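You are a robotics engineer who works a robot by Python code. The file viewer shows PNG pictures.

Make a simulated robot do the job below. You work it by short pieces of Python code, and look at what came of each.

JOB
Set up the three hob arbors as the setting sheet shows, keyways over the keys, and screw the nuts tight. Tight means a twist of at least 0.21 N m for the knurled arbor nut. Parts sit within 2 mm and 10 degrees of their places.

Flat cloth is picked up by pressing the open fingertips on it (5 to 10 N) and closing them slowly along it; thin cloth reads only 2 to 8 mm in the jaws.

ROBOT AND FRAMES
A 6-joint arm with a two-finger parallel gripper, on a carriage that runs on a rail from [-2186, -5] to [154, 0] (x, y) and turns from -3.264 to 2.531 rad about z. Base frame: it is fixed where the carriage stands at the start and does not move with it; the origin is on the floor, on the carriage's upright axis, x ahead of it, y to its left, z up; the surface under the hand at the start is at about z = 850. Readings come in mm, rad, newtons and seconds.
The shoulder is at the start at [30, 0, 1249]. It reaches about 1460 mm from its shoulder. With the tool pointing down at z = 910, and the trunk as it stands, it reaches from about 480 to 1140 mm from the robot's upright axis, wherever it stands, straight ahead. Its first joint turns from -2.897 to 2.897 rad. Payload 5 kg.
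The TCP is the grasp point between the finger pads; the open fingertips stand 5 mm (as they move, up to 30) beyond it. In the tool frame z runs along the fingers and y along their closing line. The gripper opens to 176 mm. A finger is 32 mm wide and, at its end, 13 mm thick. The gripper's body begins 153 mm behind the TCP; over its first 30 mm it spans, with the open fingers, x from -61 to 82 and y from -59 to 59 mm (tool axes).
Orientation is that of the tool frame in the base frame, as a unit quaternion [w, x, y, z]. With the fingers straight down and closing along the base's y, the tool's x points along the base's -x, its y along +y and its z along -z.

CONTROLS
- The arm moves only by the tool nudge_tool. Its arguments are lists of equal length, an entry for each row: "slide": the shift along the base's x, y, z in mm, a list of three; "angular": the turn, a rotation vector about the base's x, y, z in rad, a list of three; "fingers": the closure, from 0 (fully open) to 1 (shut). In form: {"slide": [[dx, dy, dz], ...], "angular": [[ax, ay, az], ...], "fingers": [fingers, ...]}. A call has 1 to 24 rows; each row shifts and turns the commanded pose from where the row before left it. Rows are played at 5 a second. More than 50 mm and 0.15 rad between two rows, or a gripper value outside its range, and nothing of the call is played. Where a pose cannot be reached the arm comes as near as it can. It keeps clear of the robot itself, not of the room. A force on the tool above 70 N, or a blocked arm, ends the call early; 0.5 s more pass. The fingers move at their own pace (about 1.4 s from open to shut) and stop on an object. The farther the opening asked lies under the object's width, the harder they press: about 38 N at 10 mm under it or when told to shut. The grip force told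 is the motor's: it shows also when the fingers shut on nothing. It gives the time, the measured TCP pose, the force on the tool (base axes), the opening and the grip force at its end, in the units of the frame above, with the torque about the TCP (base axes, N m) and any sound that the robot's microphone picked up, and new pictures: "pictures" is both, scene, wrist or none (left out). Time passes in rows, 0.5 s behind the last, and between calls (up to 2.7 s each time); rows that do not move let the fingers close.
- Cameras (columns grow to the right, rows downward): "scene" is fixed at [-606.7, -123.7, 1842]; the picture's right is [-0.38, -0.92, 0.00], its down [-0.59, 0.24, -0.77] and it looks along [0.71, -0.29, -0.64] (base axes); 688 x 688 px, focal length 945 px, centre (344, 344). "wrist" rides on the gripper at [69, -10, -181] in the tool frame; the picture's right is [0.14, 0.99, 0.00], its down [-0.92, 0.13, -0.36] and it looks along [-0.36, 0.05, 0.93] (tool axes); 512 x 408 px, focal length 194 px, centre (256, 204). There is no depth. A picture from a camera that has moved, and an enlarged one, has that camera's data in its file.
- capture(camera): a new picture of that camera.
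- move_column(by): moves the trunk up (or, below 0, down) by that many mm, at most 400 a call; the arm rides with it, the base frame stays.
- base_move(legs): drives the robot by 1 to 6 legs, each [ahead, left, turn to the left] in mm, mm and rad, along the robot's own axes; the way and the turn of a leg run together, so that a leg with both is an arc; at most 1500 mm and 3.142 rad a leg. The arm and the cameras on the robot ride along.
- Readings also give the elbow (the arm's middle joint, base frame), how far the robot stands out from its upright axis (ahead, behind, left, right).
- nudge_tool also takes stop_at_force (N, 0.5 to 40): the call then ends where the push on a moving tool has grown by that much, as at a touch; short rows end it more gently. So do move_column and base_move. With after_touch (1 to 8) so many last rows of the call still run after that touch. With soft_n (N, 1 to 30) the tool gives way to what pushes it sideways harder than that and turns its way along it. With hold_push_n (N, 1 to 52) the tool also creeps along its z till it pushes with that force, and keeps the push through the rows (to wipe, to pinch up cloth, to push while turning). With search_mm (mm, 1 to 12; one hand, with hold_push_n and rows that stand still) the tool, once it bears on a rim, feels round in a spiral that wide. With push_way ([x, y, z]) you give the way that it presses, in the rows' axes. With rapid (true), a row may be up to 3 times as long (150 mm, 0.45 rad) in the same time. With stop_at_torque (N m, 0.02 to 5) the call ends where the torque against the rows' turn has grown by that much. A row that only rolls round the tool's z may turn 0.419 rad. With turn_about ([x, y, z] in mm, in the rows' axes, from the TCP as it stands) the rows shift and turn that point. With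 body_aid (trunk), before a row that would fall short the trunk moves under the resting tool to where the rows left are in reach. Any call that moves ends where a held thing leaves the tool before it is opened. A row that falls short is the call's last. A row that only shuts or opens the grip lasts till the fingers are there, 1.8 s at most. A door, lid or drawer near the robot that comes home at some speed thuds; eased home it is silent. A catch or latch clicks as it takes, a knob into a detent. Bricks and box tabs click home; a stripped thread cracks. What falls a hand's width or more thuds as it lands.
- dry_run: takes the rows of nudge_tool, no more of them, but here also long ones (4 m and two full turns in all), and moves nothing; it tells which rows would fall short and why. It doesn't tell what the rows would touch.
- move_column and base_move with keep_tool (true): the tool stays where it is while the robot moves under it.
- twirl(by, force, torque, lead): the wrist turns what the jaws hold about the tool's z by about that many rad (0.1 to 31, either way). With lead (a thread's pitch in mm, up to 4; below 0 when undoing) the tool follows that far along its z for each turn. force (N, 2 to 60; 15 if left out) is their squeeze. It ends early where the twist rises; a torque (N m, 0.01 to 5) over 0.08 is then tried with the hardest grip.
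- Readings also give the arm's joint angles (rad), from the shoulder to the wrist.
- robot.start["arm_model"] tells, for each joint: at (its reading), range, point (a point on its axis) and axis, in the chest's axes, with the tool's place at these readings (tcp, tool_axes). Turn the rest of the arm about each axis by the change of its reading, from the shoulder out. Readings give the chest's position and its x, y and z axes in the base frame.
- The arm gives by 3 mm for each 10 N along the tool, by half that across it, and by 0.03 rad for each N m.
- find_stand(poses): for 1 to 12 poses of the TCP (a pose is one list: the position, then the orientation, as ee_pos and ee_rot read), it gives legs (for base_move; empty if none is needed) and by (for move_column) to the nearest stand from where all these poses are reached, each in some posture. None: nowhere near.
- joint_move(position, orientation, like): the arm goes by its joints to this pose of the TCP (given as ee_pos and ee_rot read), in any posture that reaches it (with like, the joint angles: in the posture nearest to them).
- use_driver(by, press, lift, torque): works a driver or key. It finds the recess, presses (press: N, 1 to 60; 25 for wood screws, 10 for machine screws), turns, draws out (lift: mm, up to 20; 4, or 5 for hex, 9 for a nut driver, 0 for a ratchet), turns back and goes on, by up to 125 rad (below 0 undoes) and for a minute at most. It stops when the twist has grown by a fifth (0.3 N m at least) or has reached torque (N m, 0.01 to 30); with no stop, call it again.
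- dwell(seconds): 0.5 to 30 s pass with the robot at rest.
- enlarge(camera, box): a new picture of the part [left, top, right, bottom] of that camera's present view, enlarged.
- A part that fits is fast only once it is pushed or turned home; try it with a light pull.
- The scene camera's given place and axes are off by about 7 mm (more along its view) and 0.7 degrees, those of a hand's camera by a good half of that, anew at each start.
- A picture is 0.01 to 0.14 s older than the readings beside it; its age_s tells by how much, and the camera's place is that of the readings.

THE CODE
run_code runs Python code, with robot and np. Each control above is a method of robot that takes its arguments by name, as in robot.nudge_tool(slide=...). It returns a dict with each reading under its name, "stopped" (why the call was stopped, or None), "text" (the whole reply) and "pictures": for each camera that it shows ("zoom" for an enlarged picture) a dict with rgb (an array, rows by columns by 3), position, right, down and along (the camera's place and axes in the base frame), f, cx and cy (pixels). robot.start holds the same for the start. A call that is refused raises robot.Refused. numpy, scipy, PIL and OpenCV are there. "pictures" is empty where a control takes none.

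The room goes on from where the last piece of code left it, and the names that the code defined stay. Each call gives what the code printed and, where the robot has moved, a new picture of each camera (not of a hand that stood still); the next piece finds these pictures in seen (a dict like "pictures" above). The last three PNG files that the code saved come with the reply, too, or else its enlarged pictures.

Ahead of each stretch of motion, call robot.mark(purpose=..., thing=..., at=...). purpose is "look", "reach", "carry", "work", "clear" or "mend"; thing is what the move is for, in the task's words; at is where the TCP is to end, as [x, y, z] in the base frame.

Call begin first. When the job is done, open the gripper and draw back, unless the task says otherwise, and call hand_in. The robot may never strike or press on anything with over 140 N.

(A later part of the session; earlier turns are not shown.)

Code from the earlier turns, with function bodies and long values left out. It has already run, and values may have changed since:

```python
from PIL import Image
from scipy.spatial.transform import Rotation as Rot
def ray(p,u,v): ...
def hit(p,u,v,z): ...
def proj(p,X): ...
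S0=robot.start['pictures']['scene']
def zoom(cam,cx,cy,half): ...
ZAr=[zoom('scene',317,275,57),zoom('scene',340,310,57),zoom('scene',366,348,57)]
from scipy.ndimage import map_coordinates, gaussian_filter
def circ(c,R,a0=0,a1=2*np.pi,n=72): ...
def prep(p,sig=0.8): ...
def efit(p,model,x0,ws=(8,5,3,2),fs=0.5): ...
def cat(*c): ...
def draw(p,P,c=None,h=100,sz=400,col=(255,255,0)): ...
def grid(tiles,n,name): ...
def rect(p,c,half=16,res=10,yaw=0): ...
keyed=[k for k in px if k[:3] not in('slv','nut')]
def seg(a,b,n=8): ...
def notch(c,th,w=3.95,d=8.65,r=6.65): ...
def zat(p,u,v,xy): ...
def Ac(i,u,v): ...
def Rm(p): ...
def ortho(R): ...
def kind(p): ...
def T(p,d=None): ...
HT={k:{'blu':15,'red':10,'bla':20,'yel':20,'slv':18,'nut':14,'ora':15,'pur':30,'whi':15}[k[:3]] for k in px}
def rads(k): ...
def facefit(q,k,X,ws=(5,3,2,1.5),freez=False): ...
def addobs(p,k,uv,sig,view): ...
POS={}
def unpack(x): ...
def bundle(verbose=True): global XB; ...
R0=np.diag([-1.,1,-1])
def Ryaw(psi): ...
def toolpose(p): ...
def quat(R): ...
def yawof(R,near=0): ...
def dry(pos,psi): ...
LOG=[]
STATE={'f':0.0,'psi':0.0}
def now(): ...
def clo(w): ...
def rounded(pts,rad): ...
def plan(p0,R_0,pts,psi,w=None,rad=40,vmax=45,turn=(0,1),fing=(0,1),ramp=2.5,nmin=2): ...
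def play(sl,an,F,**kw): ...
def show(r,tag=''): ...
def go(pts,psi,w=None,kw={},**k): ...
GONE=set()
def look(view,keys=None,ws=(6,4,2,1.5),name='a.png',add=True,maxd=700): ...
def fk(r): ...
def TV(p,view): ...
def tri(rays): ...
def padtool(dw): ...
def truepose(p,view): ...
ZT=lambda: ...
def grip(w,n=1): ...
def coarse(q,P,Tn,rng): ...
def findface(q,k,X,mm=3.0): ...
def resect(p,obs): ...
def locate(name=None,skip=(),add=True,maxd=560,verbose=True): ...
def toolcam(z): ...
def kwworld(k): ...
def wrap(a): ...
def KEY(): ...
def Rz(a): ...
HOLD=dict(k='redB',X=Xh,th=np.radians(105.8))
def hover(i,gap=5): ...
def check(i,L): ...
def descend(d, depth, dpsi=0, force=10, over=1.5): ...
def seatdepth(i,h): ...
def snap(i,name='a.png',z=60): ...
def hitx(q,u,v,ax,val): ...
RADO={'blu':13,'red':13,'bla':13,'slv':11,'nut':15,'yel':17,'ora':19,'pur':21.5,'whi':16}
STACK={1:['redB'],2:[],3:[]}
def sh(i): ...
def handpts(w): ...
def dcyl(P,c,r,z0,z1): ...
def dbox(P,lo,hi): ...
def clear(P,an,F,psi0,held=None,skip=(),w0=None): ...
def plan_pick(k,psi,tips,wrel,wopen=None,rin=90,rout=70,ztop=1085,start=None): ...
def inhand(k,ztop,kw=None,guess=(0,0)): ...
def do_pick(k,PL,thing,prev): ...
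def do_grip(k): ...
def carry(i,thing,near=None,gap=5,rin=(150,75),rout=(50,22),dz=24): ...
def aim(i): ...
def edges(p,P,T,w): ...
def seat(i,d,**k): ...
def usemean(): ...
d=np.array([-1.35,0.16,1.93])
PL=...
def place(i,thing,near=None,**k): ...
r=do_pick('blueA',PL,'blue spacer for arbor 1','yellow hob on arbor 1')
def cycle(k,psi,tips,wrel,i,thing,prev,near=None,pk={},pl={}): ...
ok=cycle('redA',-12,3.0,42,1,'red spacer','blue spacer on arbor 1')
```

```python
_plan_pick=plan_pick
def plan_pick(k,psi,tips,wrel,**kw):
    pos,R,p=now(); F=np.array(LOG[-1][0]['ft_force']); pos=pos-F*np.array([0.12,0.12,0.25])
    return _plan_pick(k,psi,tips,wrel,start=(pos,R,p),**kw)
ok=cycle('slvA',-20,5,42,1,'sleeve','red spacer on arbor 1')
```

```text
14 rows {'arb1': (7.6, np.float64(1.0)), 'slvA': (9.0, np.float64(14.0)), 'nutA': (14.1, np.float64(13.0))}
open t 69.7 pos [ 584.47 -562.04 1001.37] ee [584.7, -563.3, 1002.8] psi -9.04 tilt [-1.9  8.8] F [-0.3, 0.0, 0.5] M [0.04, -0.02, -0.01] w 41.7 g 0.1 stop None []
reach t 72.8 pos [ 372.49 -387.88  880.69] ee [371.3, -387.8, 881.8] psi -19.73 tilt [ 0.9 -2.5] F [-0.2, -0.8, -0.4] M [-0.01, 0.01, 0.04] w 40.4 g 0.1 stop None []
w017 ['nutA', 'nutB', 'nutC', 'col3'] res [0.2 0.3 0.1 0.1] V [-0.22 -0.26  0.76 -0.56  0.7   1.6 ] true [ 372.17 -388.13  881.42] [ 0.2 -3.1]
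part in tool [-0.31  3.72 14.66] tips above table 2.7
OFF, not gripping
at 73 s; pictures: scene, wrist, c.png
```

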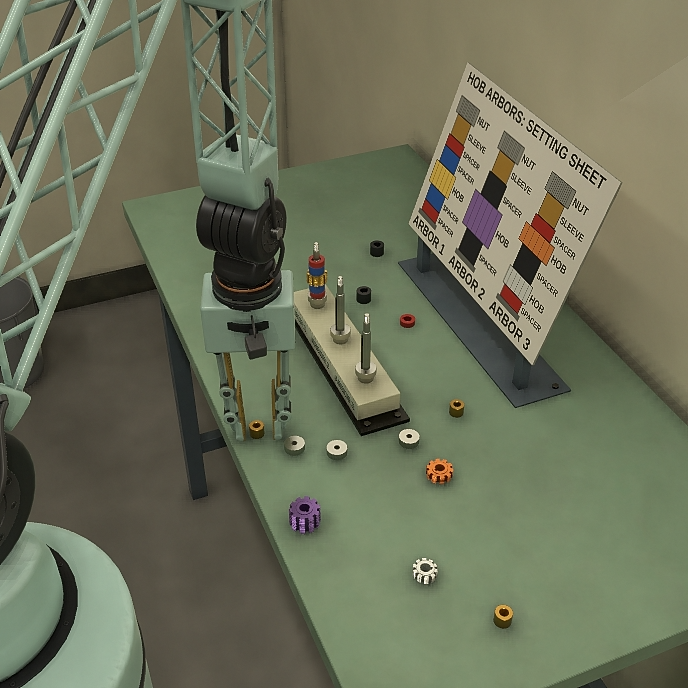

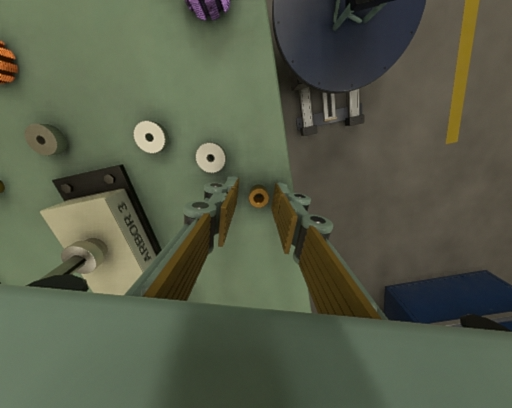

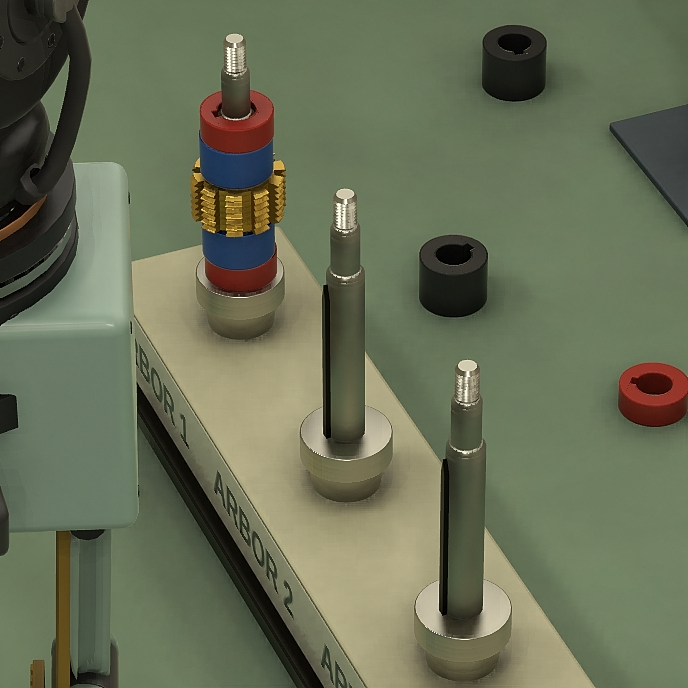

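```python
TR=dict(p=np.zeros(3),R=np.eye(3),h=[])
def play(sl,an,F,**kw):
    sl=np.round(np.array(sl,float),3); an=np.round(np.array(an,float),6)
    for i in range(0,len(sl),24):
        r=robot.nudge_tool(slide=sl[i:i+24].tolist(),angular=an[i:i+24].tolist(),fingers=[float(x) for x in F[i:i+24]],**kw)
        STATE['f']=float(F[i:i+24][-1])
        if r['stopped']: break
    pos,R,p=now(); STATE['psi']=yawof(R,STATE['psi']+np.sum(an[:,2]))
    TR['p']=TR['p']+sl.sum(0)
    for a in an: TR['R']=Rot.from_rotvec(a).as_matrix()@TR['R']
    if r['stopped'] or any(k in kw for k in('soft_n','hold_push_n','body_aid')): TR['h']=[]
    if np.linalg.norm(r['ft_force'])<2.5 and np.abs(sl).sum()>5:
        TR['h'].append(((pos+np.array(r['ee_pos']))/2-TR['p'],TR['R'].T@R))
    LOG.append((r,pos,R)); return r
def cmd():
    pos,R,p=now()
    if len(TR['h'])<2:
        return (pos+np.array(LOG[-1][0]['ee_pos']))/2-np.array(LOG[-1][0]['ft_force'])*np.array([0.12,0.12,0.25]),R,p
    H=TR['h'][-8:]
    return TR['p']+np.mean([h[0] for h in H],0),TR['R']@ortho(np.mean([h[1] for h in H],0)),p
def centre_grip(k,L,tips=None):
    dd=POS[k]-L['pt']; dd[2]=0 if tips is None else ZT()+30+tips-L['pt'][2]
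    w=2*RADO[k[:3]]
    r=play([dd,[0,0,0]],np.zeros((2,3)),[clo(w+8),clo(w-12)]); show(r,'grip'); return after_grip(k,r)
def after_grip(k,r):
    GONE.add(k); L2=locate(add=False,verbose=False); ztop=POS[k][2]-L2['pt'][2]
    kw=wrap(kwworld(k)-yawof(L2['Rt'])) if k in keyed else None
    Xh,th,t=inhand(k,ztop,kw); Image.fromarray(t).save('b.png')
    HOLD.clear(); HOLD.update(k=k,X=Xh,th=kw,thm=th,psi=STATE['psi']); return r
def do_grip(k):
    L=locate(skip=[k]); off=L['Rt'].T@(POS[k]-L['pt']); tips=L['pt'][2]-30-ZT(); print('part in tool',off.round(2),'tips above table %.1f'%tips)
    if abs(off[0])>6 or abs(off[1])>6 or tips<0.3 or tips>HT[k]-3: print('OFF, not gripping'); return None
    if max(abs(off[0]),abs(off[1]))>2.5 or tips>HT[k]-5.5 or tips<0.9: return centre_grip(k,L,min(max(tips,2.0),HT[k]-6.5))
    r=grip(2*RADO[k[:3]]-12); return after_grip(k,r)
L=locate(skip=['slvA'],add=False)
r=centre_grip('slvA',L)
if abs(r['gripper_width']-22)<2.5: ok=place(1,'sleeve onto arbor 1')
```

```text
w018 ['nutA', 'nutB', 'nutC', 'col3'] res [0.2 0.3 0.1 0.1] V [-0.23 -0.26  0.75 -0.61  0.65  1.6 ] true [ 372.17 -388.14  881.41] [ 0.2 -3.2]
grip t 73.7 pos [ 373.67 -384.09  882.15] ee [373.9, -384.9, 881.9] psi -19.66 tilt [ 1.8 -2. ] F [1.5, -0.6, 0.7] M [-0.01, -0.01, -0.01] w 21.9 g 37.8 stop None []
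in hand [ -1.01   0.1  -15.3 ] scale 0.9994 0.01 0.96
13 rows {'arb1': (6.7, np.float64(13.0)), 'nutA': (21.9, np.float64(1.0))}
carry t 76.9 pos [ 585.72 -561.56 1053.99] ee [586.1, -562.6, 1052.9] psi -19.68 tilt [ 1.5 -6.1] F [-0.2, -0.1, 0.1] M [-0.01, 0.01, 0.0] w 21.9 g 37.4 stop None []
w020 ['redC', 'redD', 'blackB', 'col2', 'tip2', 'col3'] res [0.1 0.6 0.3 0.2 0.3 0.2] V [-0.45 -0.9  -0.69  1.71 -1.66  0.58] true [ 585.57 -562.12 1053.39] [ 3.1 -4.4]
in hand [ -1.05   0.09 -15.3 ] scale 0.998 0.19 0.97
bottom-tip [-0.01  1.04  9.87]
dpsi 0.00
descend t 80.0 pos [ 586.22 -563.54 1014.09] ee [585.1, -564.2, 1014.0] psi -19.73 tilt [ 0.5 -4. ] F [-3.4, 0.2, 0.7] M [-0.04, 0.06, 0.01] w 21.9 g 38.0 stop stopped in row 9: the force on the tool changed by as much as was asked; the commanded pose now lies on the row's line, as far along as the tool got []
left to seat -0.35
SEATED
at 80 s; pictures: scene, wrist, b.png, a.png
```

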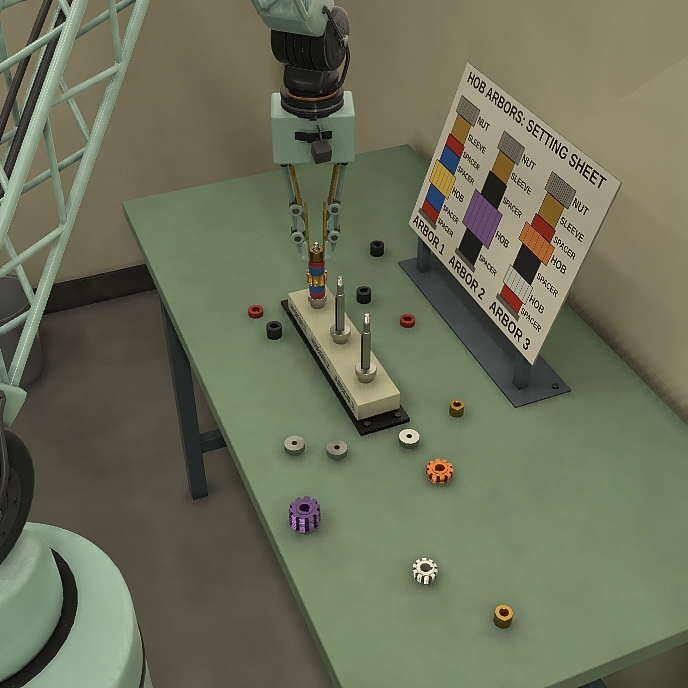

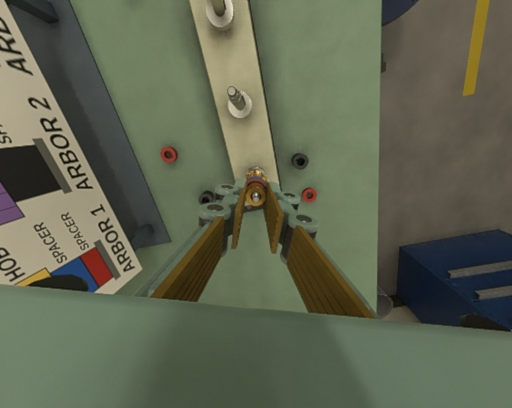

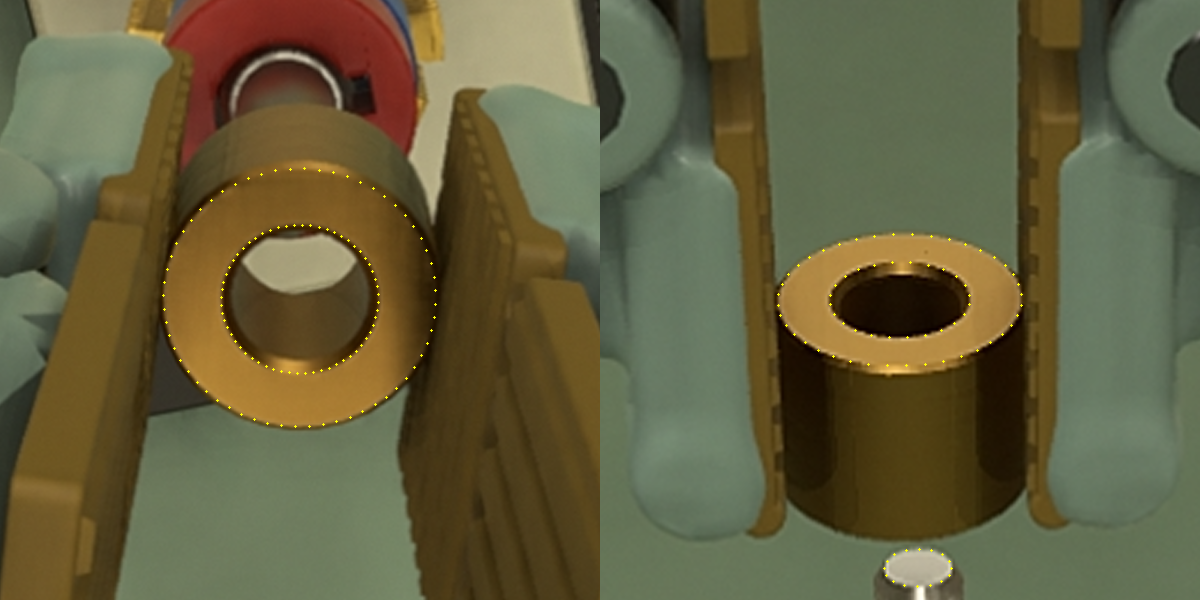

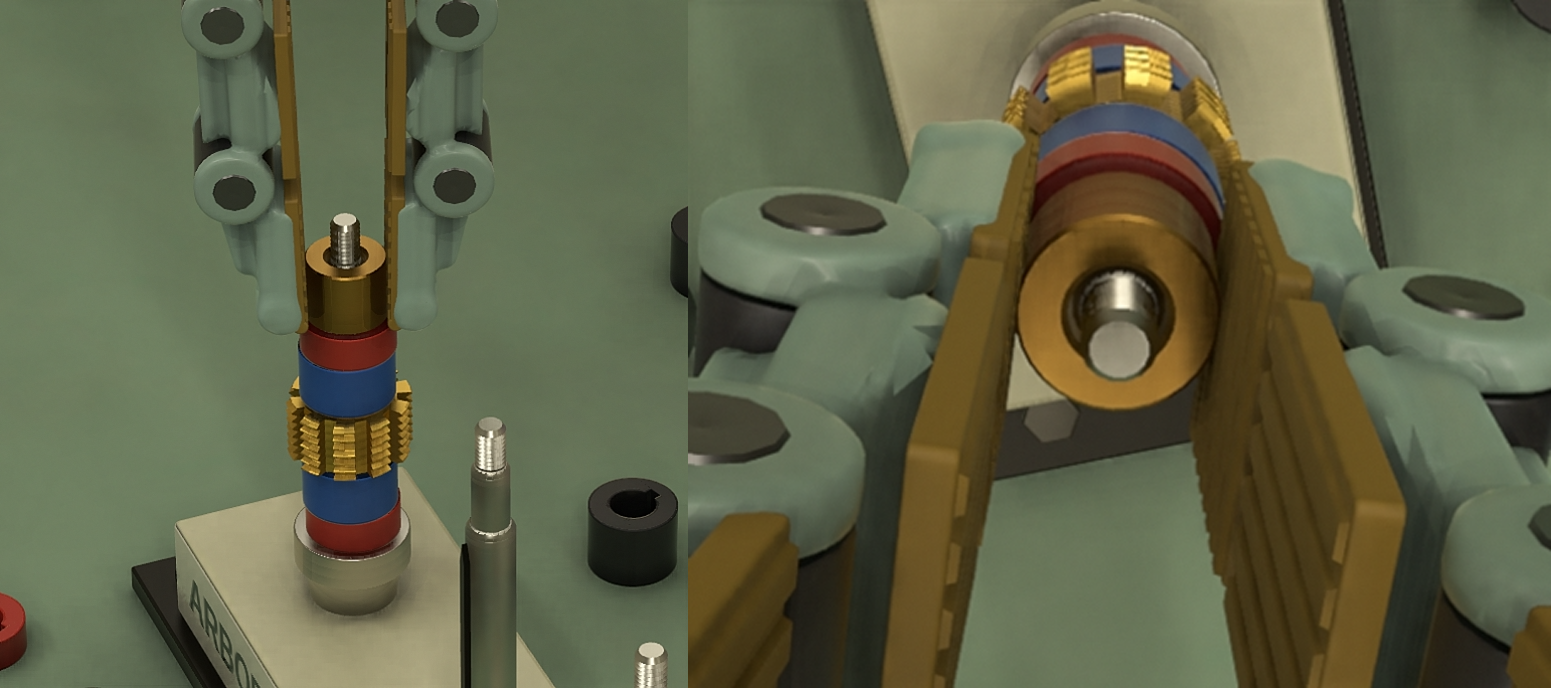

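```python
for i in (1,2):
    q=T(ZAr[i]); tip=POS['tip%d'%(i+1)]; az=np.arctan2(q['position'][1]-tip[1],q['position'][0]-tip[0]); g=prep(q)[1]
    zs_=np.arange(1.8,11.5,0.05); best=np.zeros(200); ps=np.linspace(0.8,2.2,200)
    for da in(-1.2,-0.9,-0.6,0.6,0.9,1.2):
        P=np.stack([tip[0]+3.7*np.cos(az+da)+0*zs_,tip[1]+3.7*np.sin(az+da)+0*zs_,tip[2]-zs_],1); uv=proj(q,P)-0.5
        v=map_coordinates(q['rgb'][...,1].astype(float),[uv[:,1],uv[:,0]],order=1); v=(v-np.polyval(np.polyfit(zs_,v,2),zs_))*np.hanning(len(v))
        best+=np.abs(np.exp(2j*np.pi*zs_[None]/ps[:,None])@v)
    print('pitch',ps[best.argmax()])
def plan_pick(k,psi,tips,wrel,**kw): return _plan_pick(k,psi,tips,wrel,start=cmd(),**kw)
def pick_nut(k,psi,wrel,i,prev,**pk):
    sl,an,F,tgt=plan_pick(k,np.radians(psi),3.5,wrel,**pk)
    if abs(F[0]-STATE['f'])>0.01 and LOG[-1][0]['finger_force']>3:
        robot.mark(purpose='clear',thing=prev,at=[round(float(v)) for v in now()[0]+[0,0,60]])
        r=play(sl[:1],an[:1],F[:1]); show(r,'open')
    robot.mark(purpose='reach',thing='nut for arbor %d'%i,at=[round(float(v)) for v in tgt])
    r=play(sl[1:],an[1:],F[1:]); show(r,'reach')
    L=locate(skip=[k]); ztop=POS[k][2]-L['pt'][2]; off=R0@L['Rt'].T@(POS[k]-L['pt'])
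    Xh,_,t=inhand(k,ztop,None,off[:2]); print('tips',L['pt'][2]-30-ZT(),off)
    dd=Rz(STATE['psi'])@np.array([Xh[0],Xh[1],0])
    assert np.linalg.norm(dd)<6 and 0.5<L['pt'][2]-30-ZT()<7
    r=play([dd,[0,0,0]],np.zeros((2,3)),[clo(38),clo(18)]); show(r,'grip'); return after_grip(k,r)
r=pick_nut('nutA',30,38,1,'sleeve on arbor 1')
Image.fromarray(zoom('scene',317,275,57)['rgb']).save('c.png')
```

```text
pitch 1.2572864321608042
pitch 1.24321608040201
14 rows {'arb1': (6.5, np.float64(0.0)), 'nutA': (9.0, np.float64(14.0)), 'nutB': (23.5, np.float64(14.0))}
open t 80.5 pos [ 587.4  -563.05 1013.45] ee [587.6, -562.4, 1015.4] psi -19.73 tilt [-1.9 -5.7] F [-0.8, -0.4, 0.7] M [-0.01, 0.0, -0.02] w 37.4 g 0.0 stop None []
reach t 83.9 pos [ 323.82 -425.8   881.09] ee [323.3, -425.5, 880.5] psi 29.93 tilt [-3.4  1.7] F [0.6, 0.9, 0.1] M [0.01, -0.05, -0.05] w 47.6 g 0.0 stop None []
w021 ['nutB', 'nutC', 'purple', 'col3'] res [0.  0.2 0.  0.2] V [-0.14  1.34  0.28  1.4  -0.53 -0.57] true [ 323.8  -424.24  881.46] [-2.9  3.1]
in hand [ -1.66   0.3  -18.71] scale 1.0009 0.24 0.88
tips 2.7091755686520855 [ -1.7171087    0.268588   -18.71207104]
grip t 84.6 pos [ 321.91 -425.19  882.35] ee [322.7, -425.3, 882.3] psi 29.93 tilt [-2.9  0.1] F [-0.5, -0.1, -0.3] M [0.0, 0.01, 0.0] w 30.3 g 37.6 stop None []
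in hand [ -0.03   0.16 -19.58] scale 0.9989 0.24 0.86
at 85 s; pictures: scene, wrist, b.png, c.png
```

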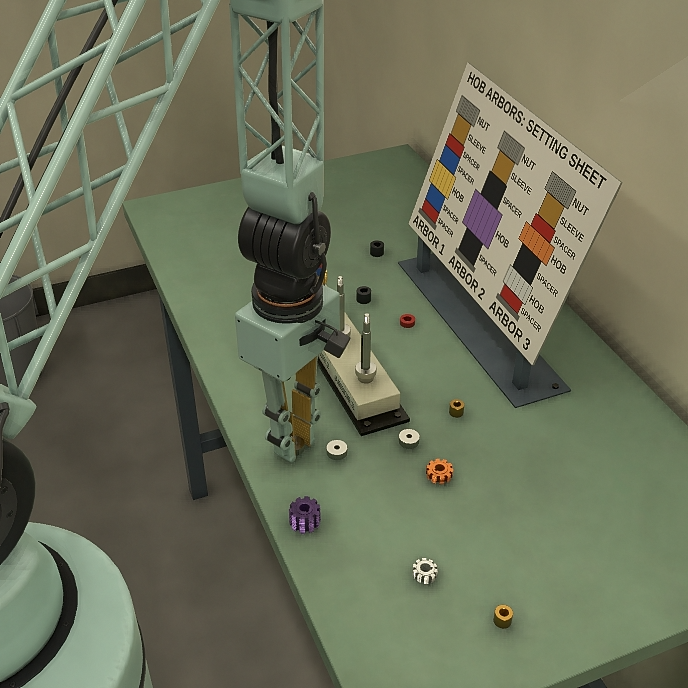

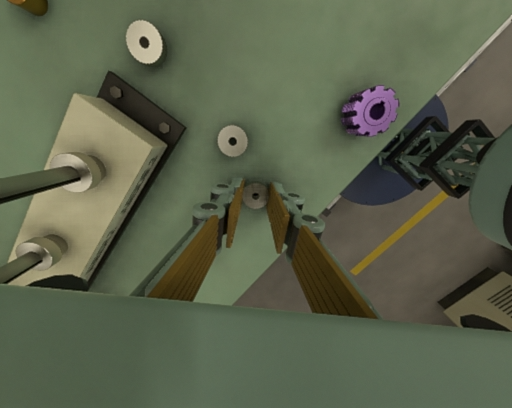

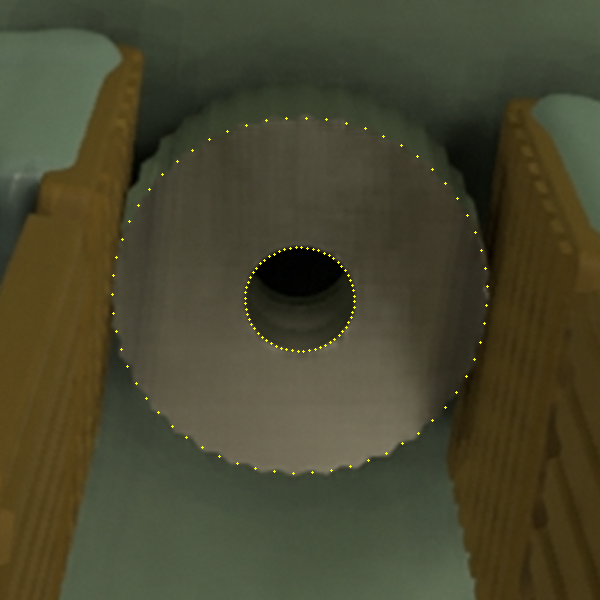

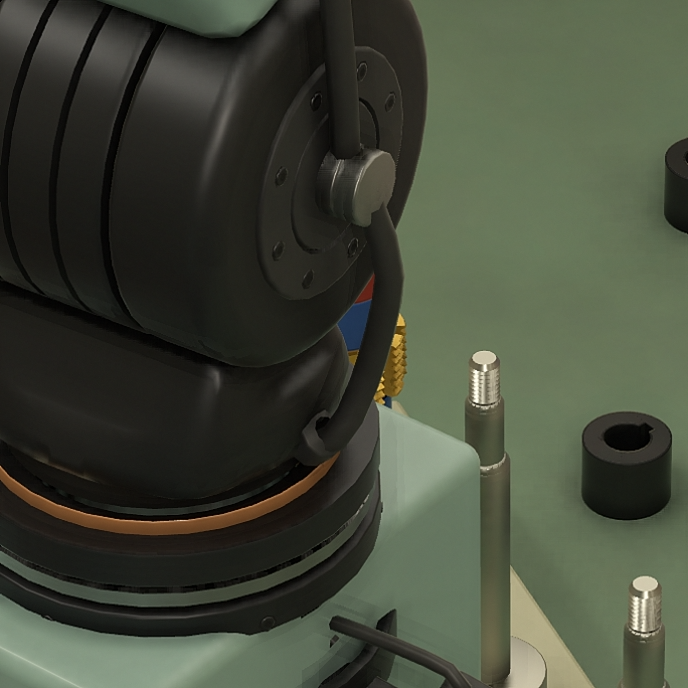

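```python
HOLD['psi']=np.radians(-5)
d=carry(1,'nut onto arbor 1',gap=6)
```

```text
14 rows {'arb1': (5.7, np.float64(14.0)), 'nutB': (22.6, np.float64(1.2)), 'arb2': (34.6, np.float64(10.2))}
carry t 87.8 pos [ 586.14 -560.66 1049.95] ee [584.7, -561.5, 1050.0] psi -4.83 tilt [ 3.5 -0.2] F [-1.3, 0.3, -1.2] M [-0.04, -0.06, 0.01] w 30.3 g 37.6 stop None []
w023 ['redD', 'blackA', 'col2', 'tip2', 'col3'] res [0.2 0.1 0.2 0.1 0.2] V [-1.14 -0.26 -0.09 -0.68  0.08 -0.95] true [ 584.98 -561.12 1049.85] [ 3.4 -0.9]
in hand [ -0.07   0.15 -19.58] scale 1.0048 0.23 0.86
bottom-tip [0.32 1.88 6.05]
dpsi 0.00
at 88 s; pictures: scene, wrist, a.png, b.png
```

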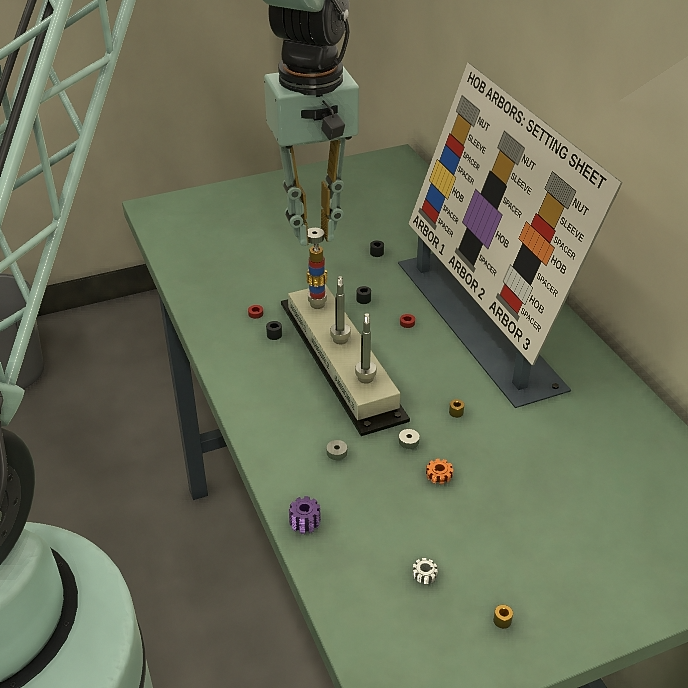

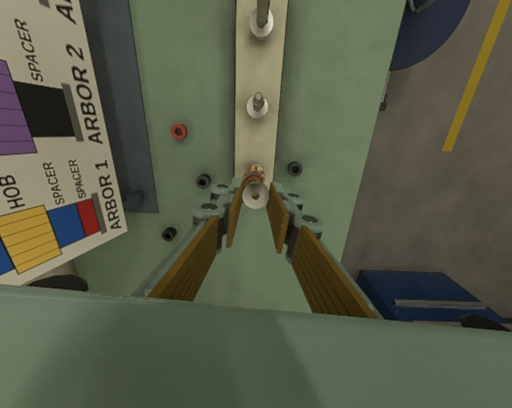

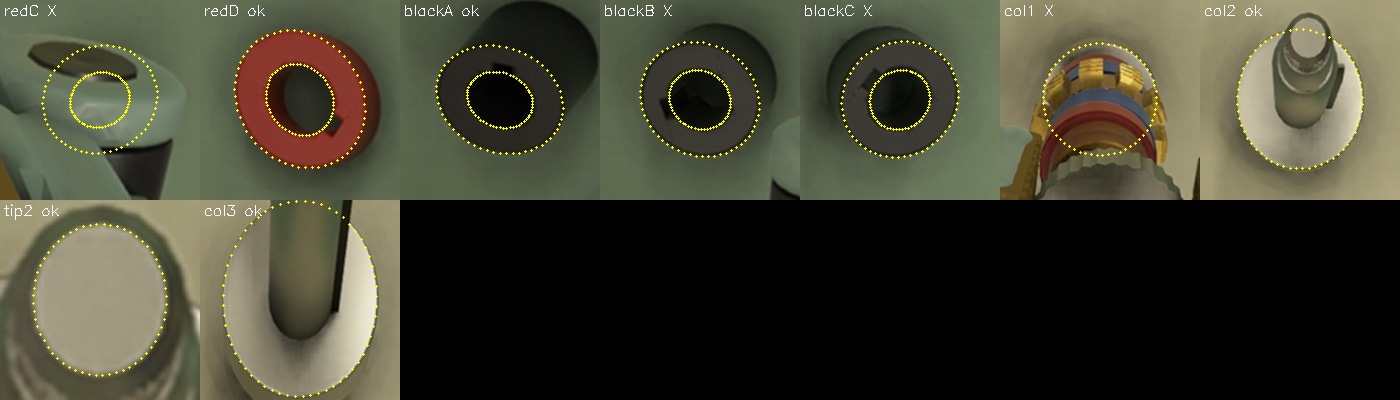

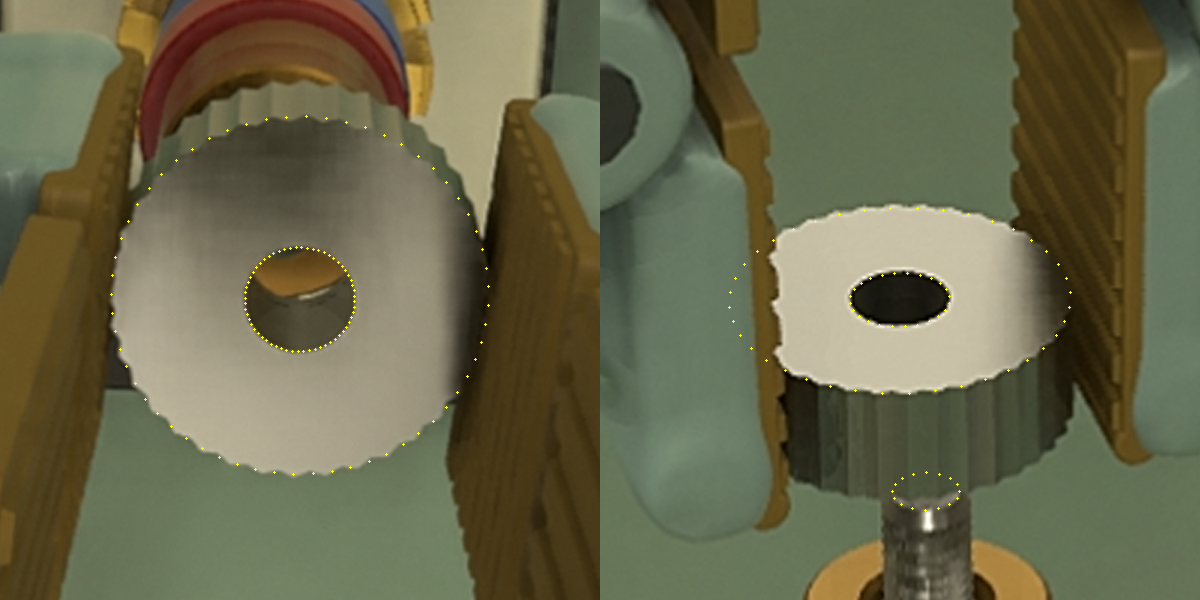

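```python
def nutz(i,name=None):
    # nut top centre from both cameras: returns offset from the arbor tip
    L=locate(skip=['tip%d'%i],add=False,verbose=False); k=HOLD['k']
    z=zoom('wrist',256,196,42); qw=TV(z,L['view']); X0=L['pt']+L['Rt']@R0@HOLD['X']
    Xw,sc,e,o,P=findface(qw,k,X0,3.0)
    zs=zoom('scene',*proj(T(S0),Xw),57); qs=T(zs)
    tip=POS['tip%d'%i]; print('nut top - tip (wrist, held height)',(Xw-tip).round(2),'scale',round(sc,3),'tcp-tip',(L['pt']-tip).round(2),'tilt',(L['Rt'][:2,2]*1e3).round(1))
    if name: Image.fromarray(np.hstack([draw(qw,P[::2],c=proj(qw,Xw),h=130,sz=600),draw(qs,cat(circ(Xw,14.75,n=30),circ(Xw,4.3,n=16))[0],c=proj(qs,Xw-[0,0,10]),h=100,sz=600)])).save(name)
    return Xw-tip,L
def nut_down(d):
    sl=[[-d[0]*0.6,-d[1]*0.6,-1.5],[-d[0]*0.4,-d[1]*0.4,-2.0]]+[[0,0,-1.5]]*int((d[2]+9-3.5)/1.5+1)
    r=play(sl,np.zeros((len(sl),3)),[STATE['f']]*len(sl),stop_at_force=5); show(r,'down'); return r
r=nut_down(d); dn,L=nutz(1,'a.png')
```

```text
down t 90.2 pos [ 585.86 -562.78 1037.19] ee [585.8, -564.8, 1037.3] psi -4.99 tilt [3.6 7.4] F [1.6, 0.7, 0.6] M [-0.06, 0.0, 0.01] w 30.3 g 37.6 stop stopped in row 10: the force on the tool changed by as much as was asked; the commanded pose now lies on the row's line, as far along as the tool got []
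nut top - tip (wrist, held height) [-0.04 -0.05  7.48] scale 1.002 tcp-tip [ 0.06 -0.41 27.06] tilt [3.3 7.2]
at 90 s; pictures: scene, wrist, a.png
```

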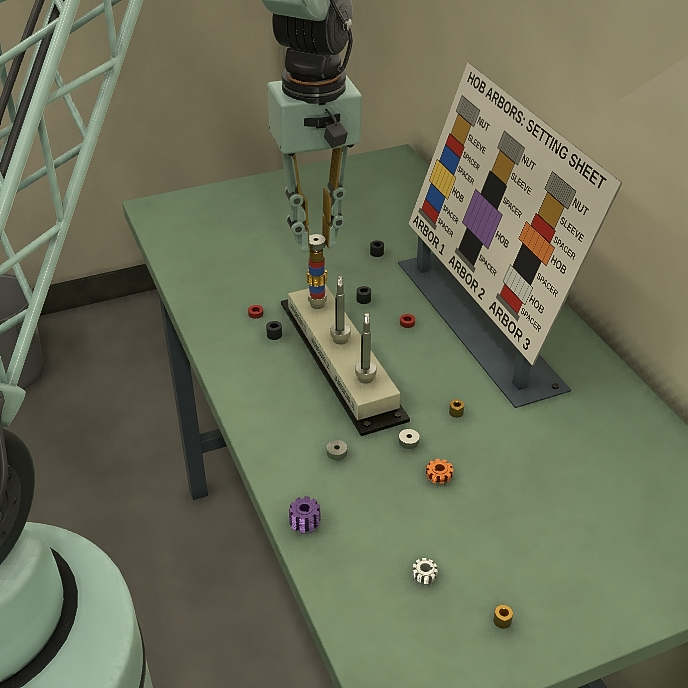

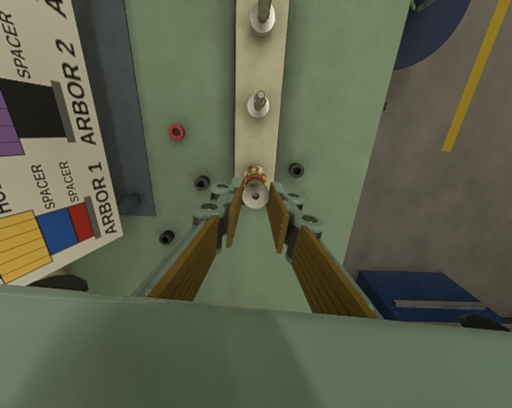

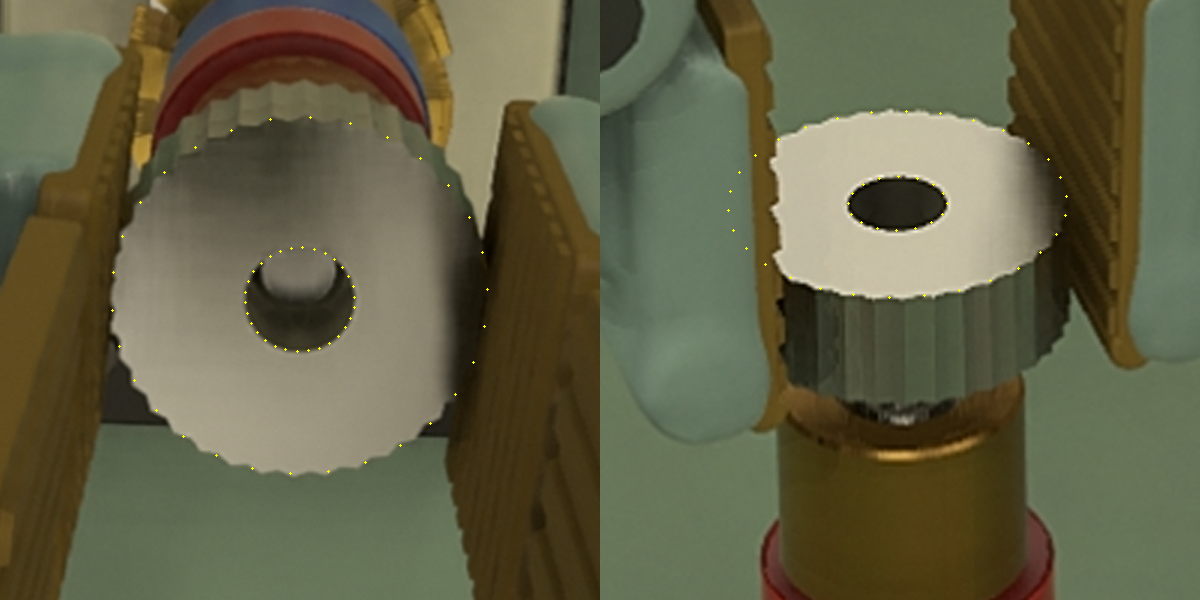

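```python
def twirl(**k):
    r=robot.twirl(**k); pos,R,p=now()
    az=-(r['joint angles'][0]+r['joint angles'][6]); STATE['psi']=yawof(R,az); STATE['f']=clo(r['gripper_width']); TR['h']=[]
    LOG.append((r,pos,R)); print(r['text']); show(r,'twirl'); return r
robot.mark(purpose='work',thing='nut on arbor 1',at=[585,-563,1032])
r=twirl(by=9.4,force=15,torque=0.32,lead=1.25)
dn,L=nutz(1,'a.png')
```

```text
clock: 117.7
ee_pos: [584.0, -564.2, 1035.7]
ee_rot: [0.005, 1.0, -0.026, -0.002]
ft_force: [-0.1, -0.5, 0.2]
mean force: [0.29, -0.09, 0.06]
moment: [-0.01, 0.01, -0.01]
gripper_width: 44.8
finger_force: 0.0
joint angles: [0.789, 0.717, 0.0, 1.752, -0.016, 0.667, 2.421]
elbow: [352.8, -329.0, 1706.3]
trunk travel left (down, up): [-216.0, 134.0]
robot x, y, heading: [0.2, -1.3, -0.002]
stands out: [675.0, 2416.0, 324.0, 632.0]
chest position: [-0.1, 0.7, 1249.3]
chest axes: [[1.0, 0.0, 0.0], [0.0, 1.0, 0.0], [0.0, 0.0, 1.0]]
fingers rolled: 9.407
strokes: 4
twirl t 117.7 pos [ 583.58 -562.78 1035.98] ee [584.0, -564.2, 1035.7] psi -183.24 tilt [ -1.4 -11. ] F [-0.1, -0.5, 0.2] M [-0.01, 0.01, -0.01] w 44.8 g 0.0 stop None []
nut top - tip (wrist, held height) [-0.03 -0.01  5.43] scale 0.999 tcp-tip [-0.12  0.49 25.01] tilt [ -1.7 -10.2]
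at 118 s; pictures: scene, wrist, a.png
```

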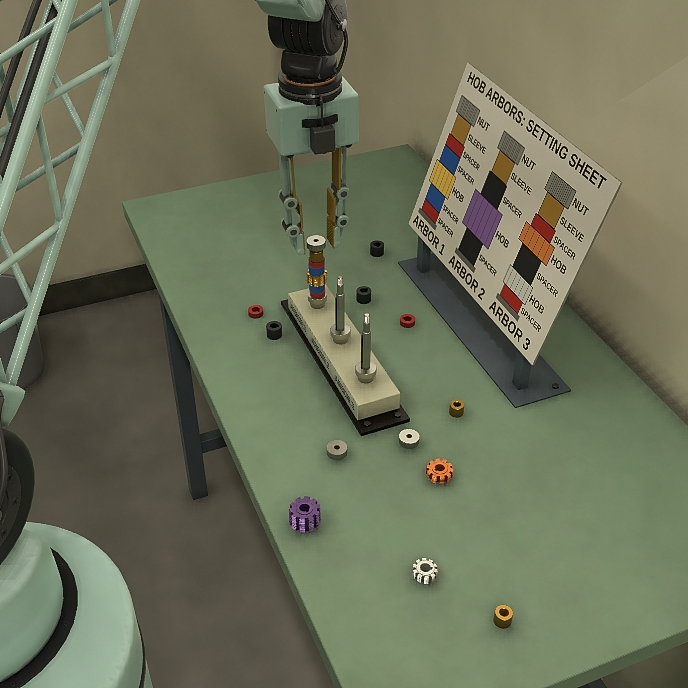

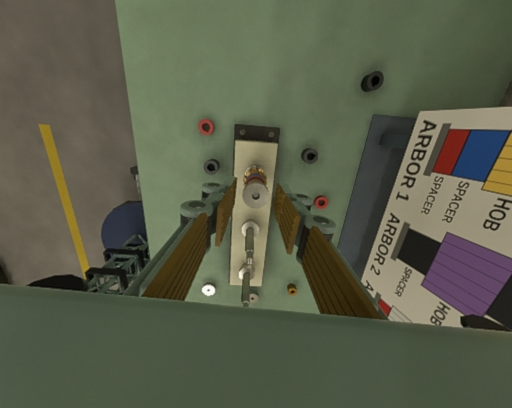

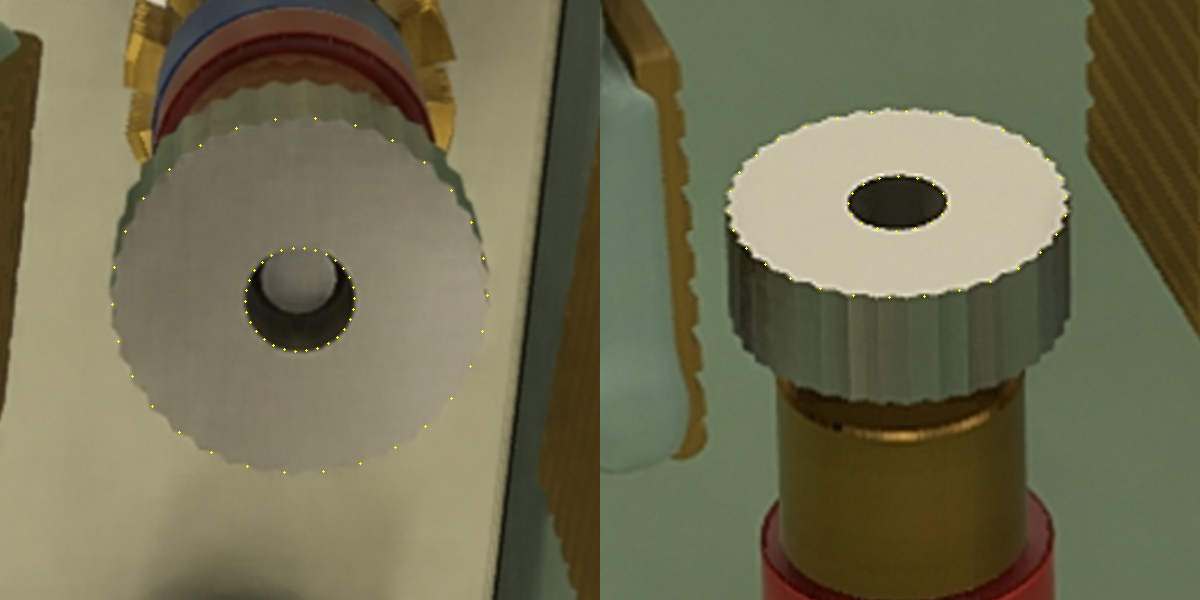

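```python
r=twirl(by=22,force=15,torque=0.32,lead=1.25)
dn,L=nutz(1,'a.png')
```

```text
clock: 186.1
ee_pos: [585.0, -561.9, 1030.8]
ee_rot: [0.002, 0.284, 0.959, -0.007]
ft_force: [-0.2, -0.2, 0.2]
mean force: [0.4, -0.18, 0.08]
moment: [0.03, 0.0, 0.0]
gripper_width: 45.3
finger_force: 0.1
joint angles: [0.789, 0.721, 0.0, 1.758, -0.017, 0.654, -0.199]
elbow: [356.0, -324.8, 1708.4]
trunk travel left (down, up): [-216.0, 134.0]
robot x, y, heading: [0.2, -1.3, -0.002]
stands out: [658.0, 2416.0, 324.0, 632.0]
chest position: [-0.1, 0.7, 1249.3]
chest axes: [[1.0, 0.0, 0.0], [0.0, 1.0, 0.0], [0.0, 0.0, 1.0]]
fingers rolled: 15.952
strokes: 8
stopped: the twist at the wrist rose to the torque asked for
twirl t 186.1 pos [ 585.59 -563.79 1031.78] ee [585.0, -561.9, 1030.8] psi -33.12 tilt [ -0.5 -13.7] F [-0.2, -0.2, 0.2] M [0.03, 0.0, 0.0] w 45.3 g 0.1 stop the twist at the wrist rose to the torque asked for []
nut top - tip (wrist, held height) [ 0.26 -0.17  1.22] scale 1.003 tcp-tip [-0.07  0.2  20.8 ] tilt [ -1.9 -12.4]
at 186 s; pictures: scene, wrist, a.png
```

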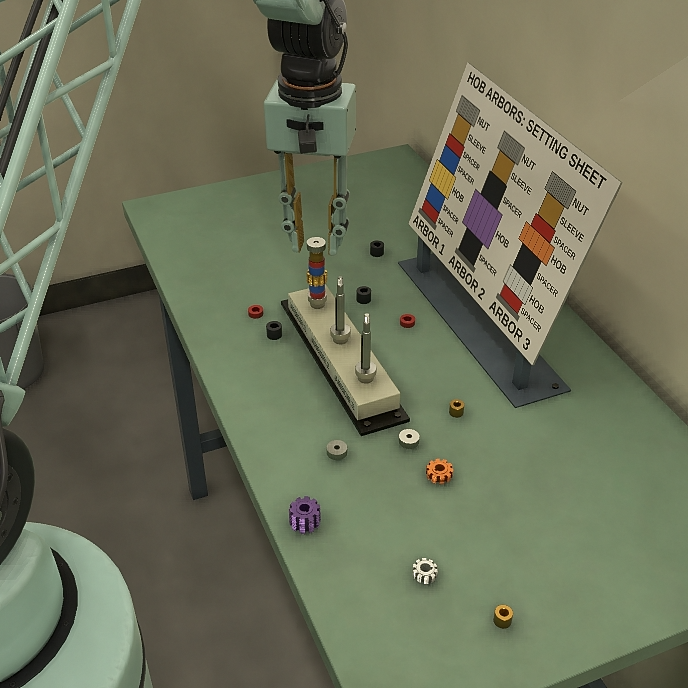

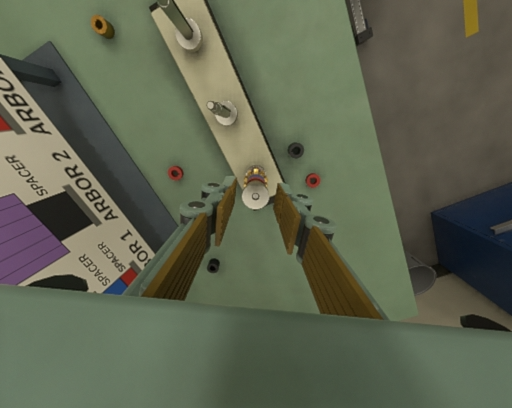

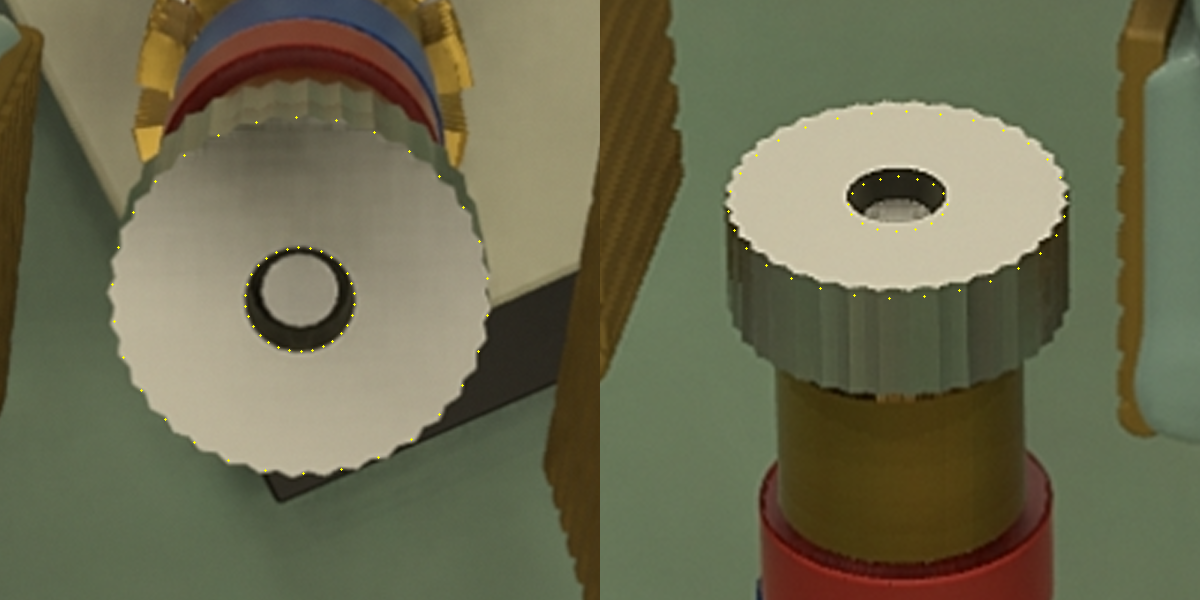

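```python
STACK[1].append('nutA'); GONE.update(['tip1','col1'])
pos,R,p=now()
def dry2(P,psi):
    return robot.dry_run(slide=[[0,0,1290-pos[2]],[P[0]-pos[0],P[1]-pos[1],0],[0,0,P[2]-1290]],angular=[[0,0,0],[0,0,np.radians(psi)-STATE['psi']],[0,0,0]],fingers=[0.7]*3)['text']
for dz in (170,190,205):
    print(dz,dry2([*POS['purple'][:2],888+dz],38))
for k,psi in [('blackA',-10),('white',60),('slvC',-20),('nutB',0),('orange',0),('redC',80)]: print(k,dry2([*POS[k][:2],882+200],psi))
PL=plan_pick('blackB',np.radians(-105),6,45,rin=30,rout=40)
```

```text
170 every row is in reach
190 every row is in reach
205 every row is in reach
blackA every row is in reach
white every row is in reach
slvC every row is in reach
nutB every row is in reach
orange every row is in reach
redC every row is in reach
13 rows {'arb1': (7.1, np.float64(0.0)), 'blackB': (9.0, np.float64(13.0)), 'block': (29.0, np.float64(13.0))}
at 186 s; pictures: scene, wrist
```

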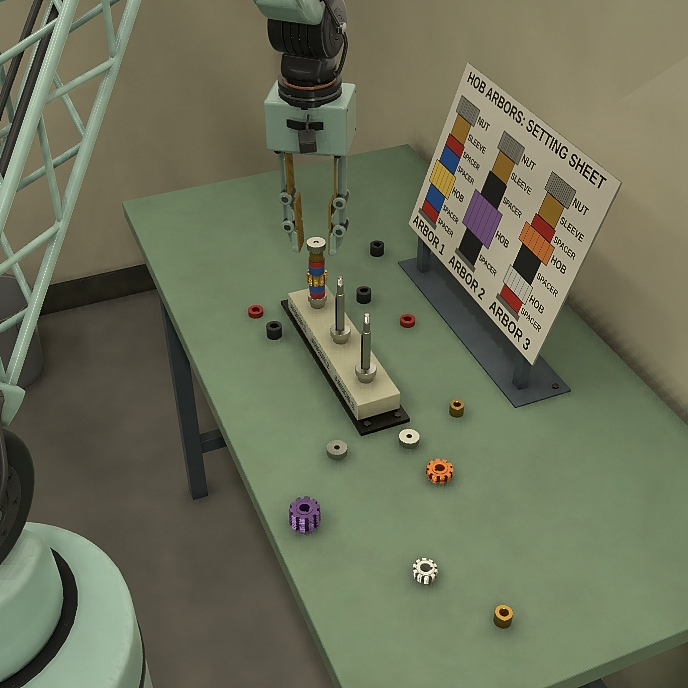

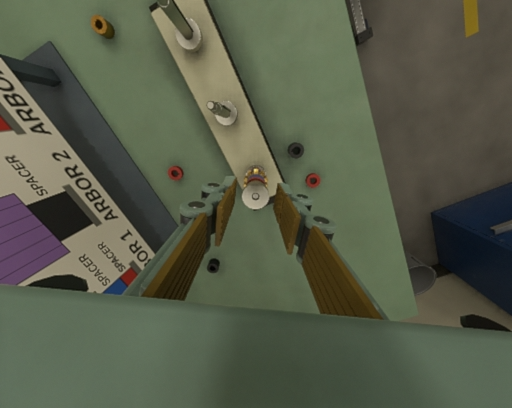

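```python
def do_pick(k,PL,thing,prev):
    sl,an,F,tgt=PL
    if LOG[-1][0]['finger_force']>3:
        robot.mark(purpose='clear',thing=prev,at=[round(float(v)) for v in now()[0]])
        r=play(sl[:1],an[:1],F[:1]); show(r,'open')
    robot.mark(purpose='reach',thing=thing,at=[round(float(v)) for v in tgt])
    r=play(sl[1:],an[1:],F[1:]); show(r,'reach')
    if r['stopped']: return None
    return do_grip(k)
def carry(i,thing,near=None,gap=5,rin=(150,75),rout=(50,22),dz=24):
    if near is not None: HOLD['near']=np.radians(near)
    tgt,psi=hover(i,gap); pos,R,p=cmd()
    pts=[[pos[0],pos[1],tgt[2]+dz],tgt+[0,0,dz],tgt]
    sl,an,F,P=plan(pos,R,pts,psi,rad=[rin,rout],turn=(0.06,0.92),vmax=44,ramp=2.8)
    cl=clear(P,an,F,STATE['psi'],held=HOLD); print(len(sl),'rows',cl)
    bad=[k for k,v in cl.items() if v[0]<(9 if not(k=='arb%d'%i and v[1]>len(sl)-2) else 3.5)]
    if bad: print('TOO CLOSE',bad); return None
    robot.mark(purpose='carry',thing=thing,at=[round(float(v)) for v in tgt-[0,0,gap+seatdepth(i,sh(i))]])
    r=play(sl,an,F); show(r,'carry')
    if r['stopped']: return None
    return aim(i)
r=do_pick('blackB',PL,'black spacer for arbor 2','')
if r is not None: ok=place(2,'black spacer onto arbor 2',near=58,rin=(90,45))
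```

```text
reach t 189.2 pos [ 615.6  -660.82  882.51] ee [614.4, -662.3, 884.4] psi -105.06 tilt [-5.4  7.8] F [0.0, 0.2, 0.1] M [0.0, 0.01, 0.0] w 45.3 g 0.1 stop None []
w027 ['blackA'] res [0.1] V [-0.1  -0.98  0.5  -0.88 -0.13 -0.39] true [ 615.5  -661.96  883.07] [-5.3  6.9]
part in tool [ 1.27  1.24 14.32] tips above table 4.3
grip t 189.9 pos [ 615.55 -660.8   882.64] ee [614.4, -662.3, 884.7] psi -105.06 tilt [-5.2  7.4] F [-0.1, 0.6, 0.6] M [-0.01, 0.0, 0.0] w 25.1 g 37.6 stop None []
keyway in hand 30.4 (expected 32.6) score 25.1 / 2.8
in hand [ -1.13   0.03 -14.56] scale 1.0079 0.24 0.76
26 rows {'arb2': (6.7, np.float64(26.0)), 'arb1': (24.0, np.float64(0.0)), 'block': (31.8, np.float64(0.0))}
carry t 196.0 pos [ 487.59 -561.87 1052.82] ee [485.9, -562.5, 1052.2] psi 58.76 tilt [-1.3 10.1] F [-0.6, 0.7, -0.7] M [0.0, -0.03, -0.01] w 25.1 g 37.6 stop None []
w029 ['redD', 'blackA', 'slvB', 'orange', 'purple', 'col2', 'col3', 'tip3'] res [0.1 0.3 0.4 0.5 0.1 0.4 0.2 0.3] V [-0.59  0.44 -0.18 -1.17  1.94  0.49] true [ 486.62 -561.63 1052.51] [-3.3  8.9]
keyway in hand 35.5 (expected 31.5) score 29.6 / 4.9
in hand [ -1.16   0.04 -14.56] scale 1.0071 0.25 0.88
bottom-tip [1.17 0.89 7.73]
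dpsi -0.09
descend t 201.2 pos [ 485.06 -563.45  945.78] ee [485.8, -563.5, 946.9] psi 58.76 tilt [-0.4  3. ] F [-0.2, -0.7, 5.0] M [-0.09, -0.06, 0.0] w 25.1 g 37.8 stop None []
left to seat 0.37
SEATED
at 201 s; pictures: scene, wrist, b.png, a.png
```

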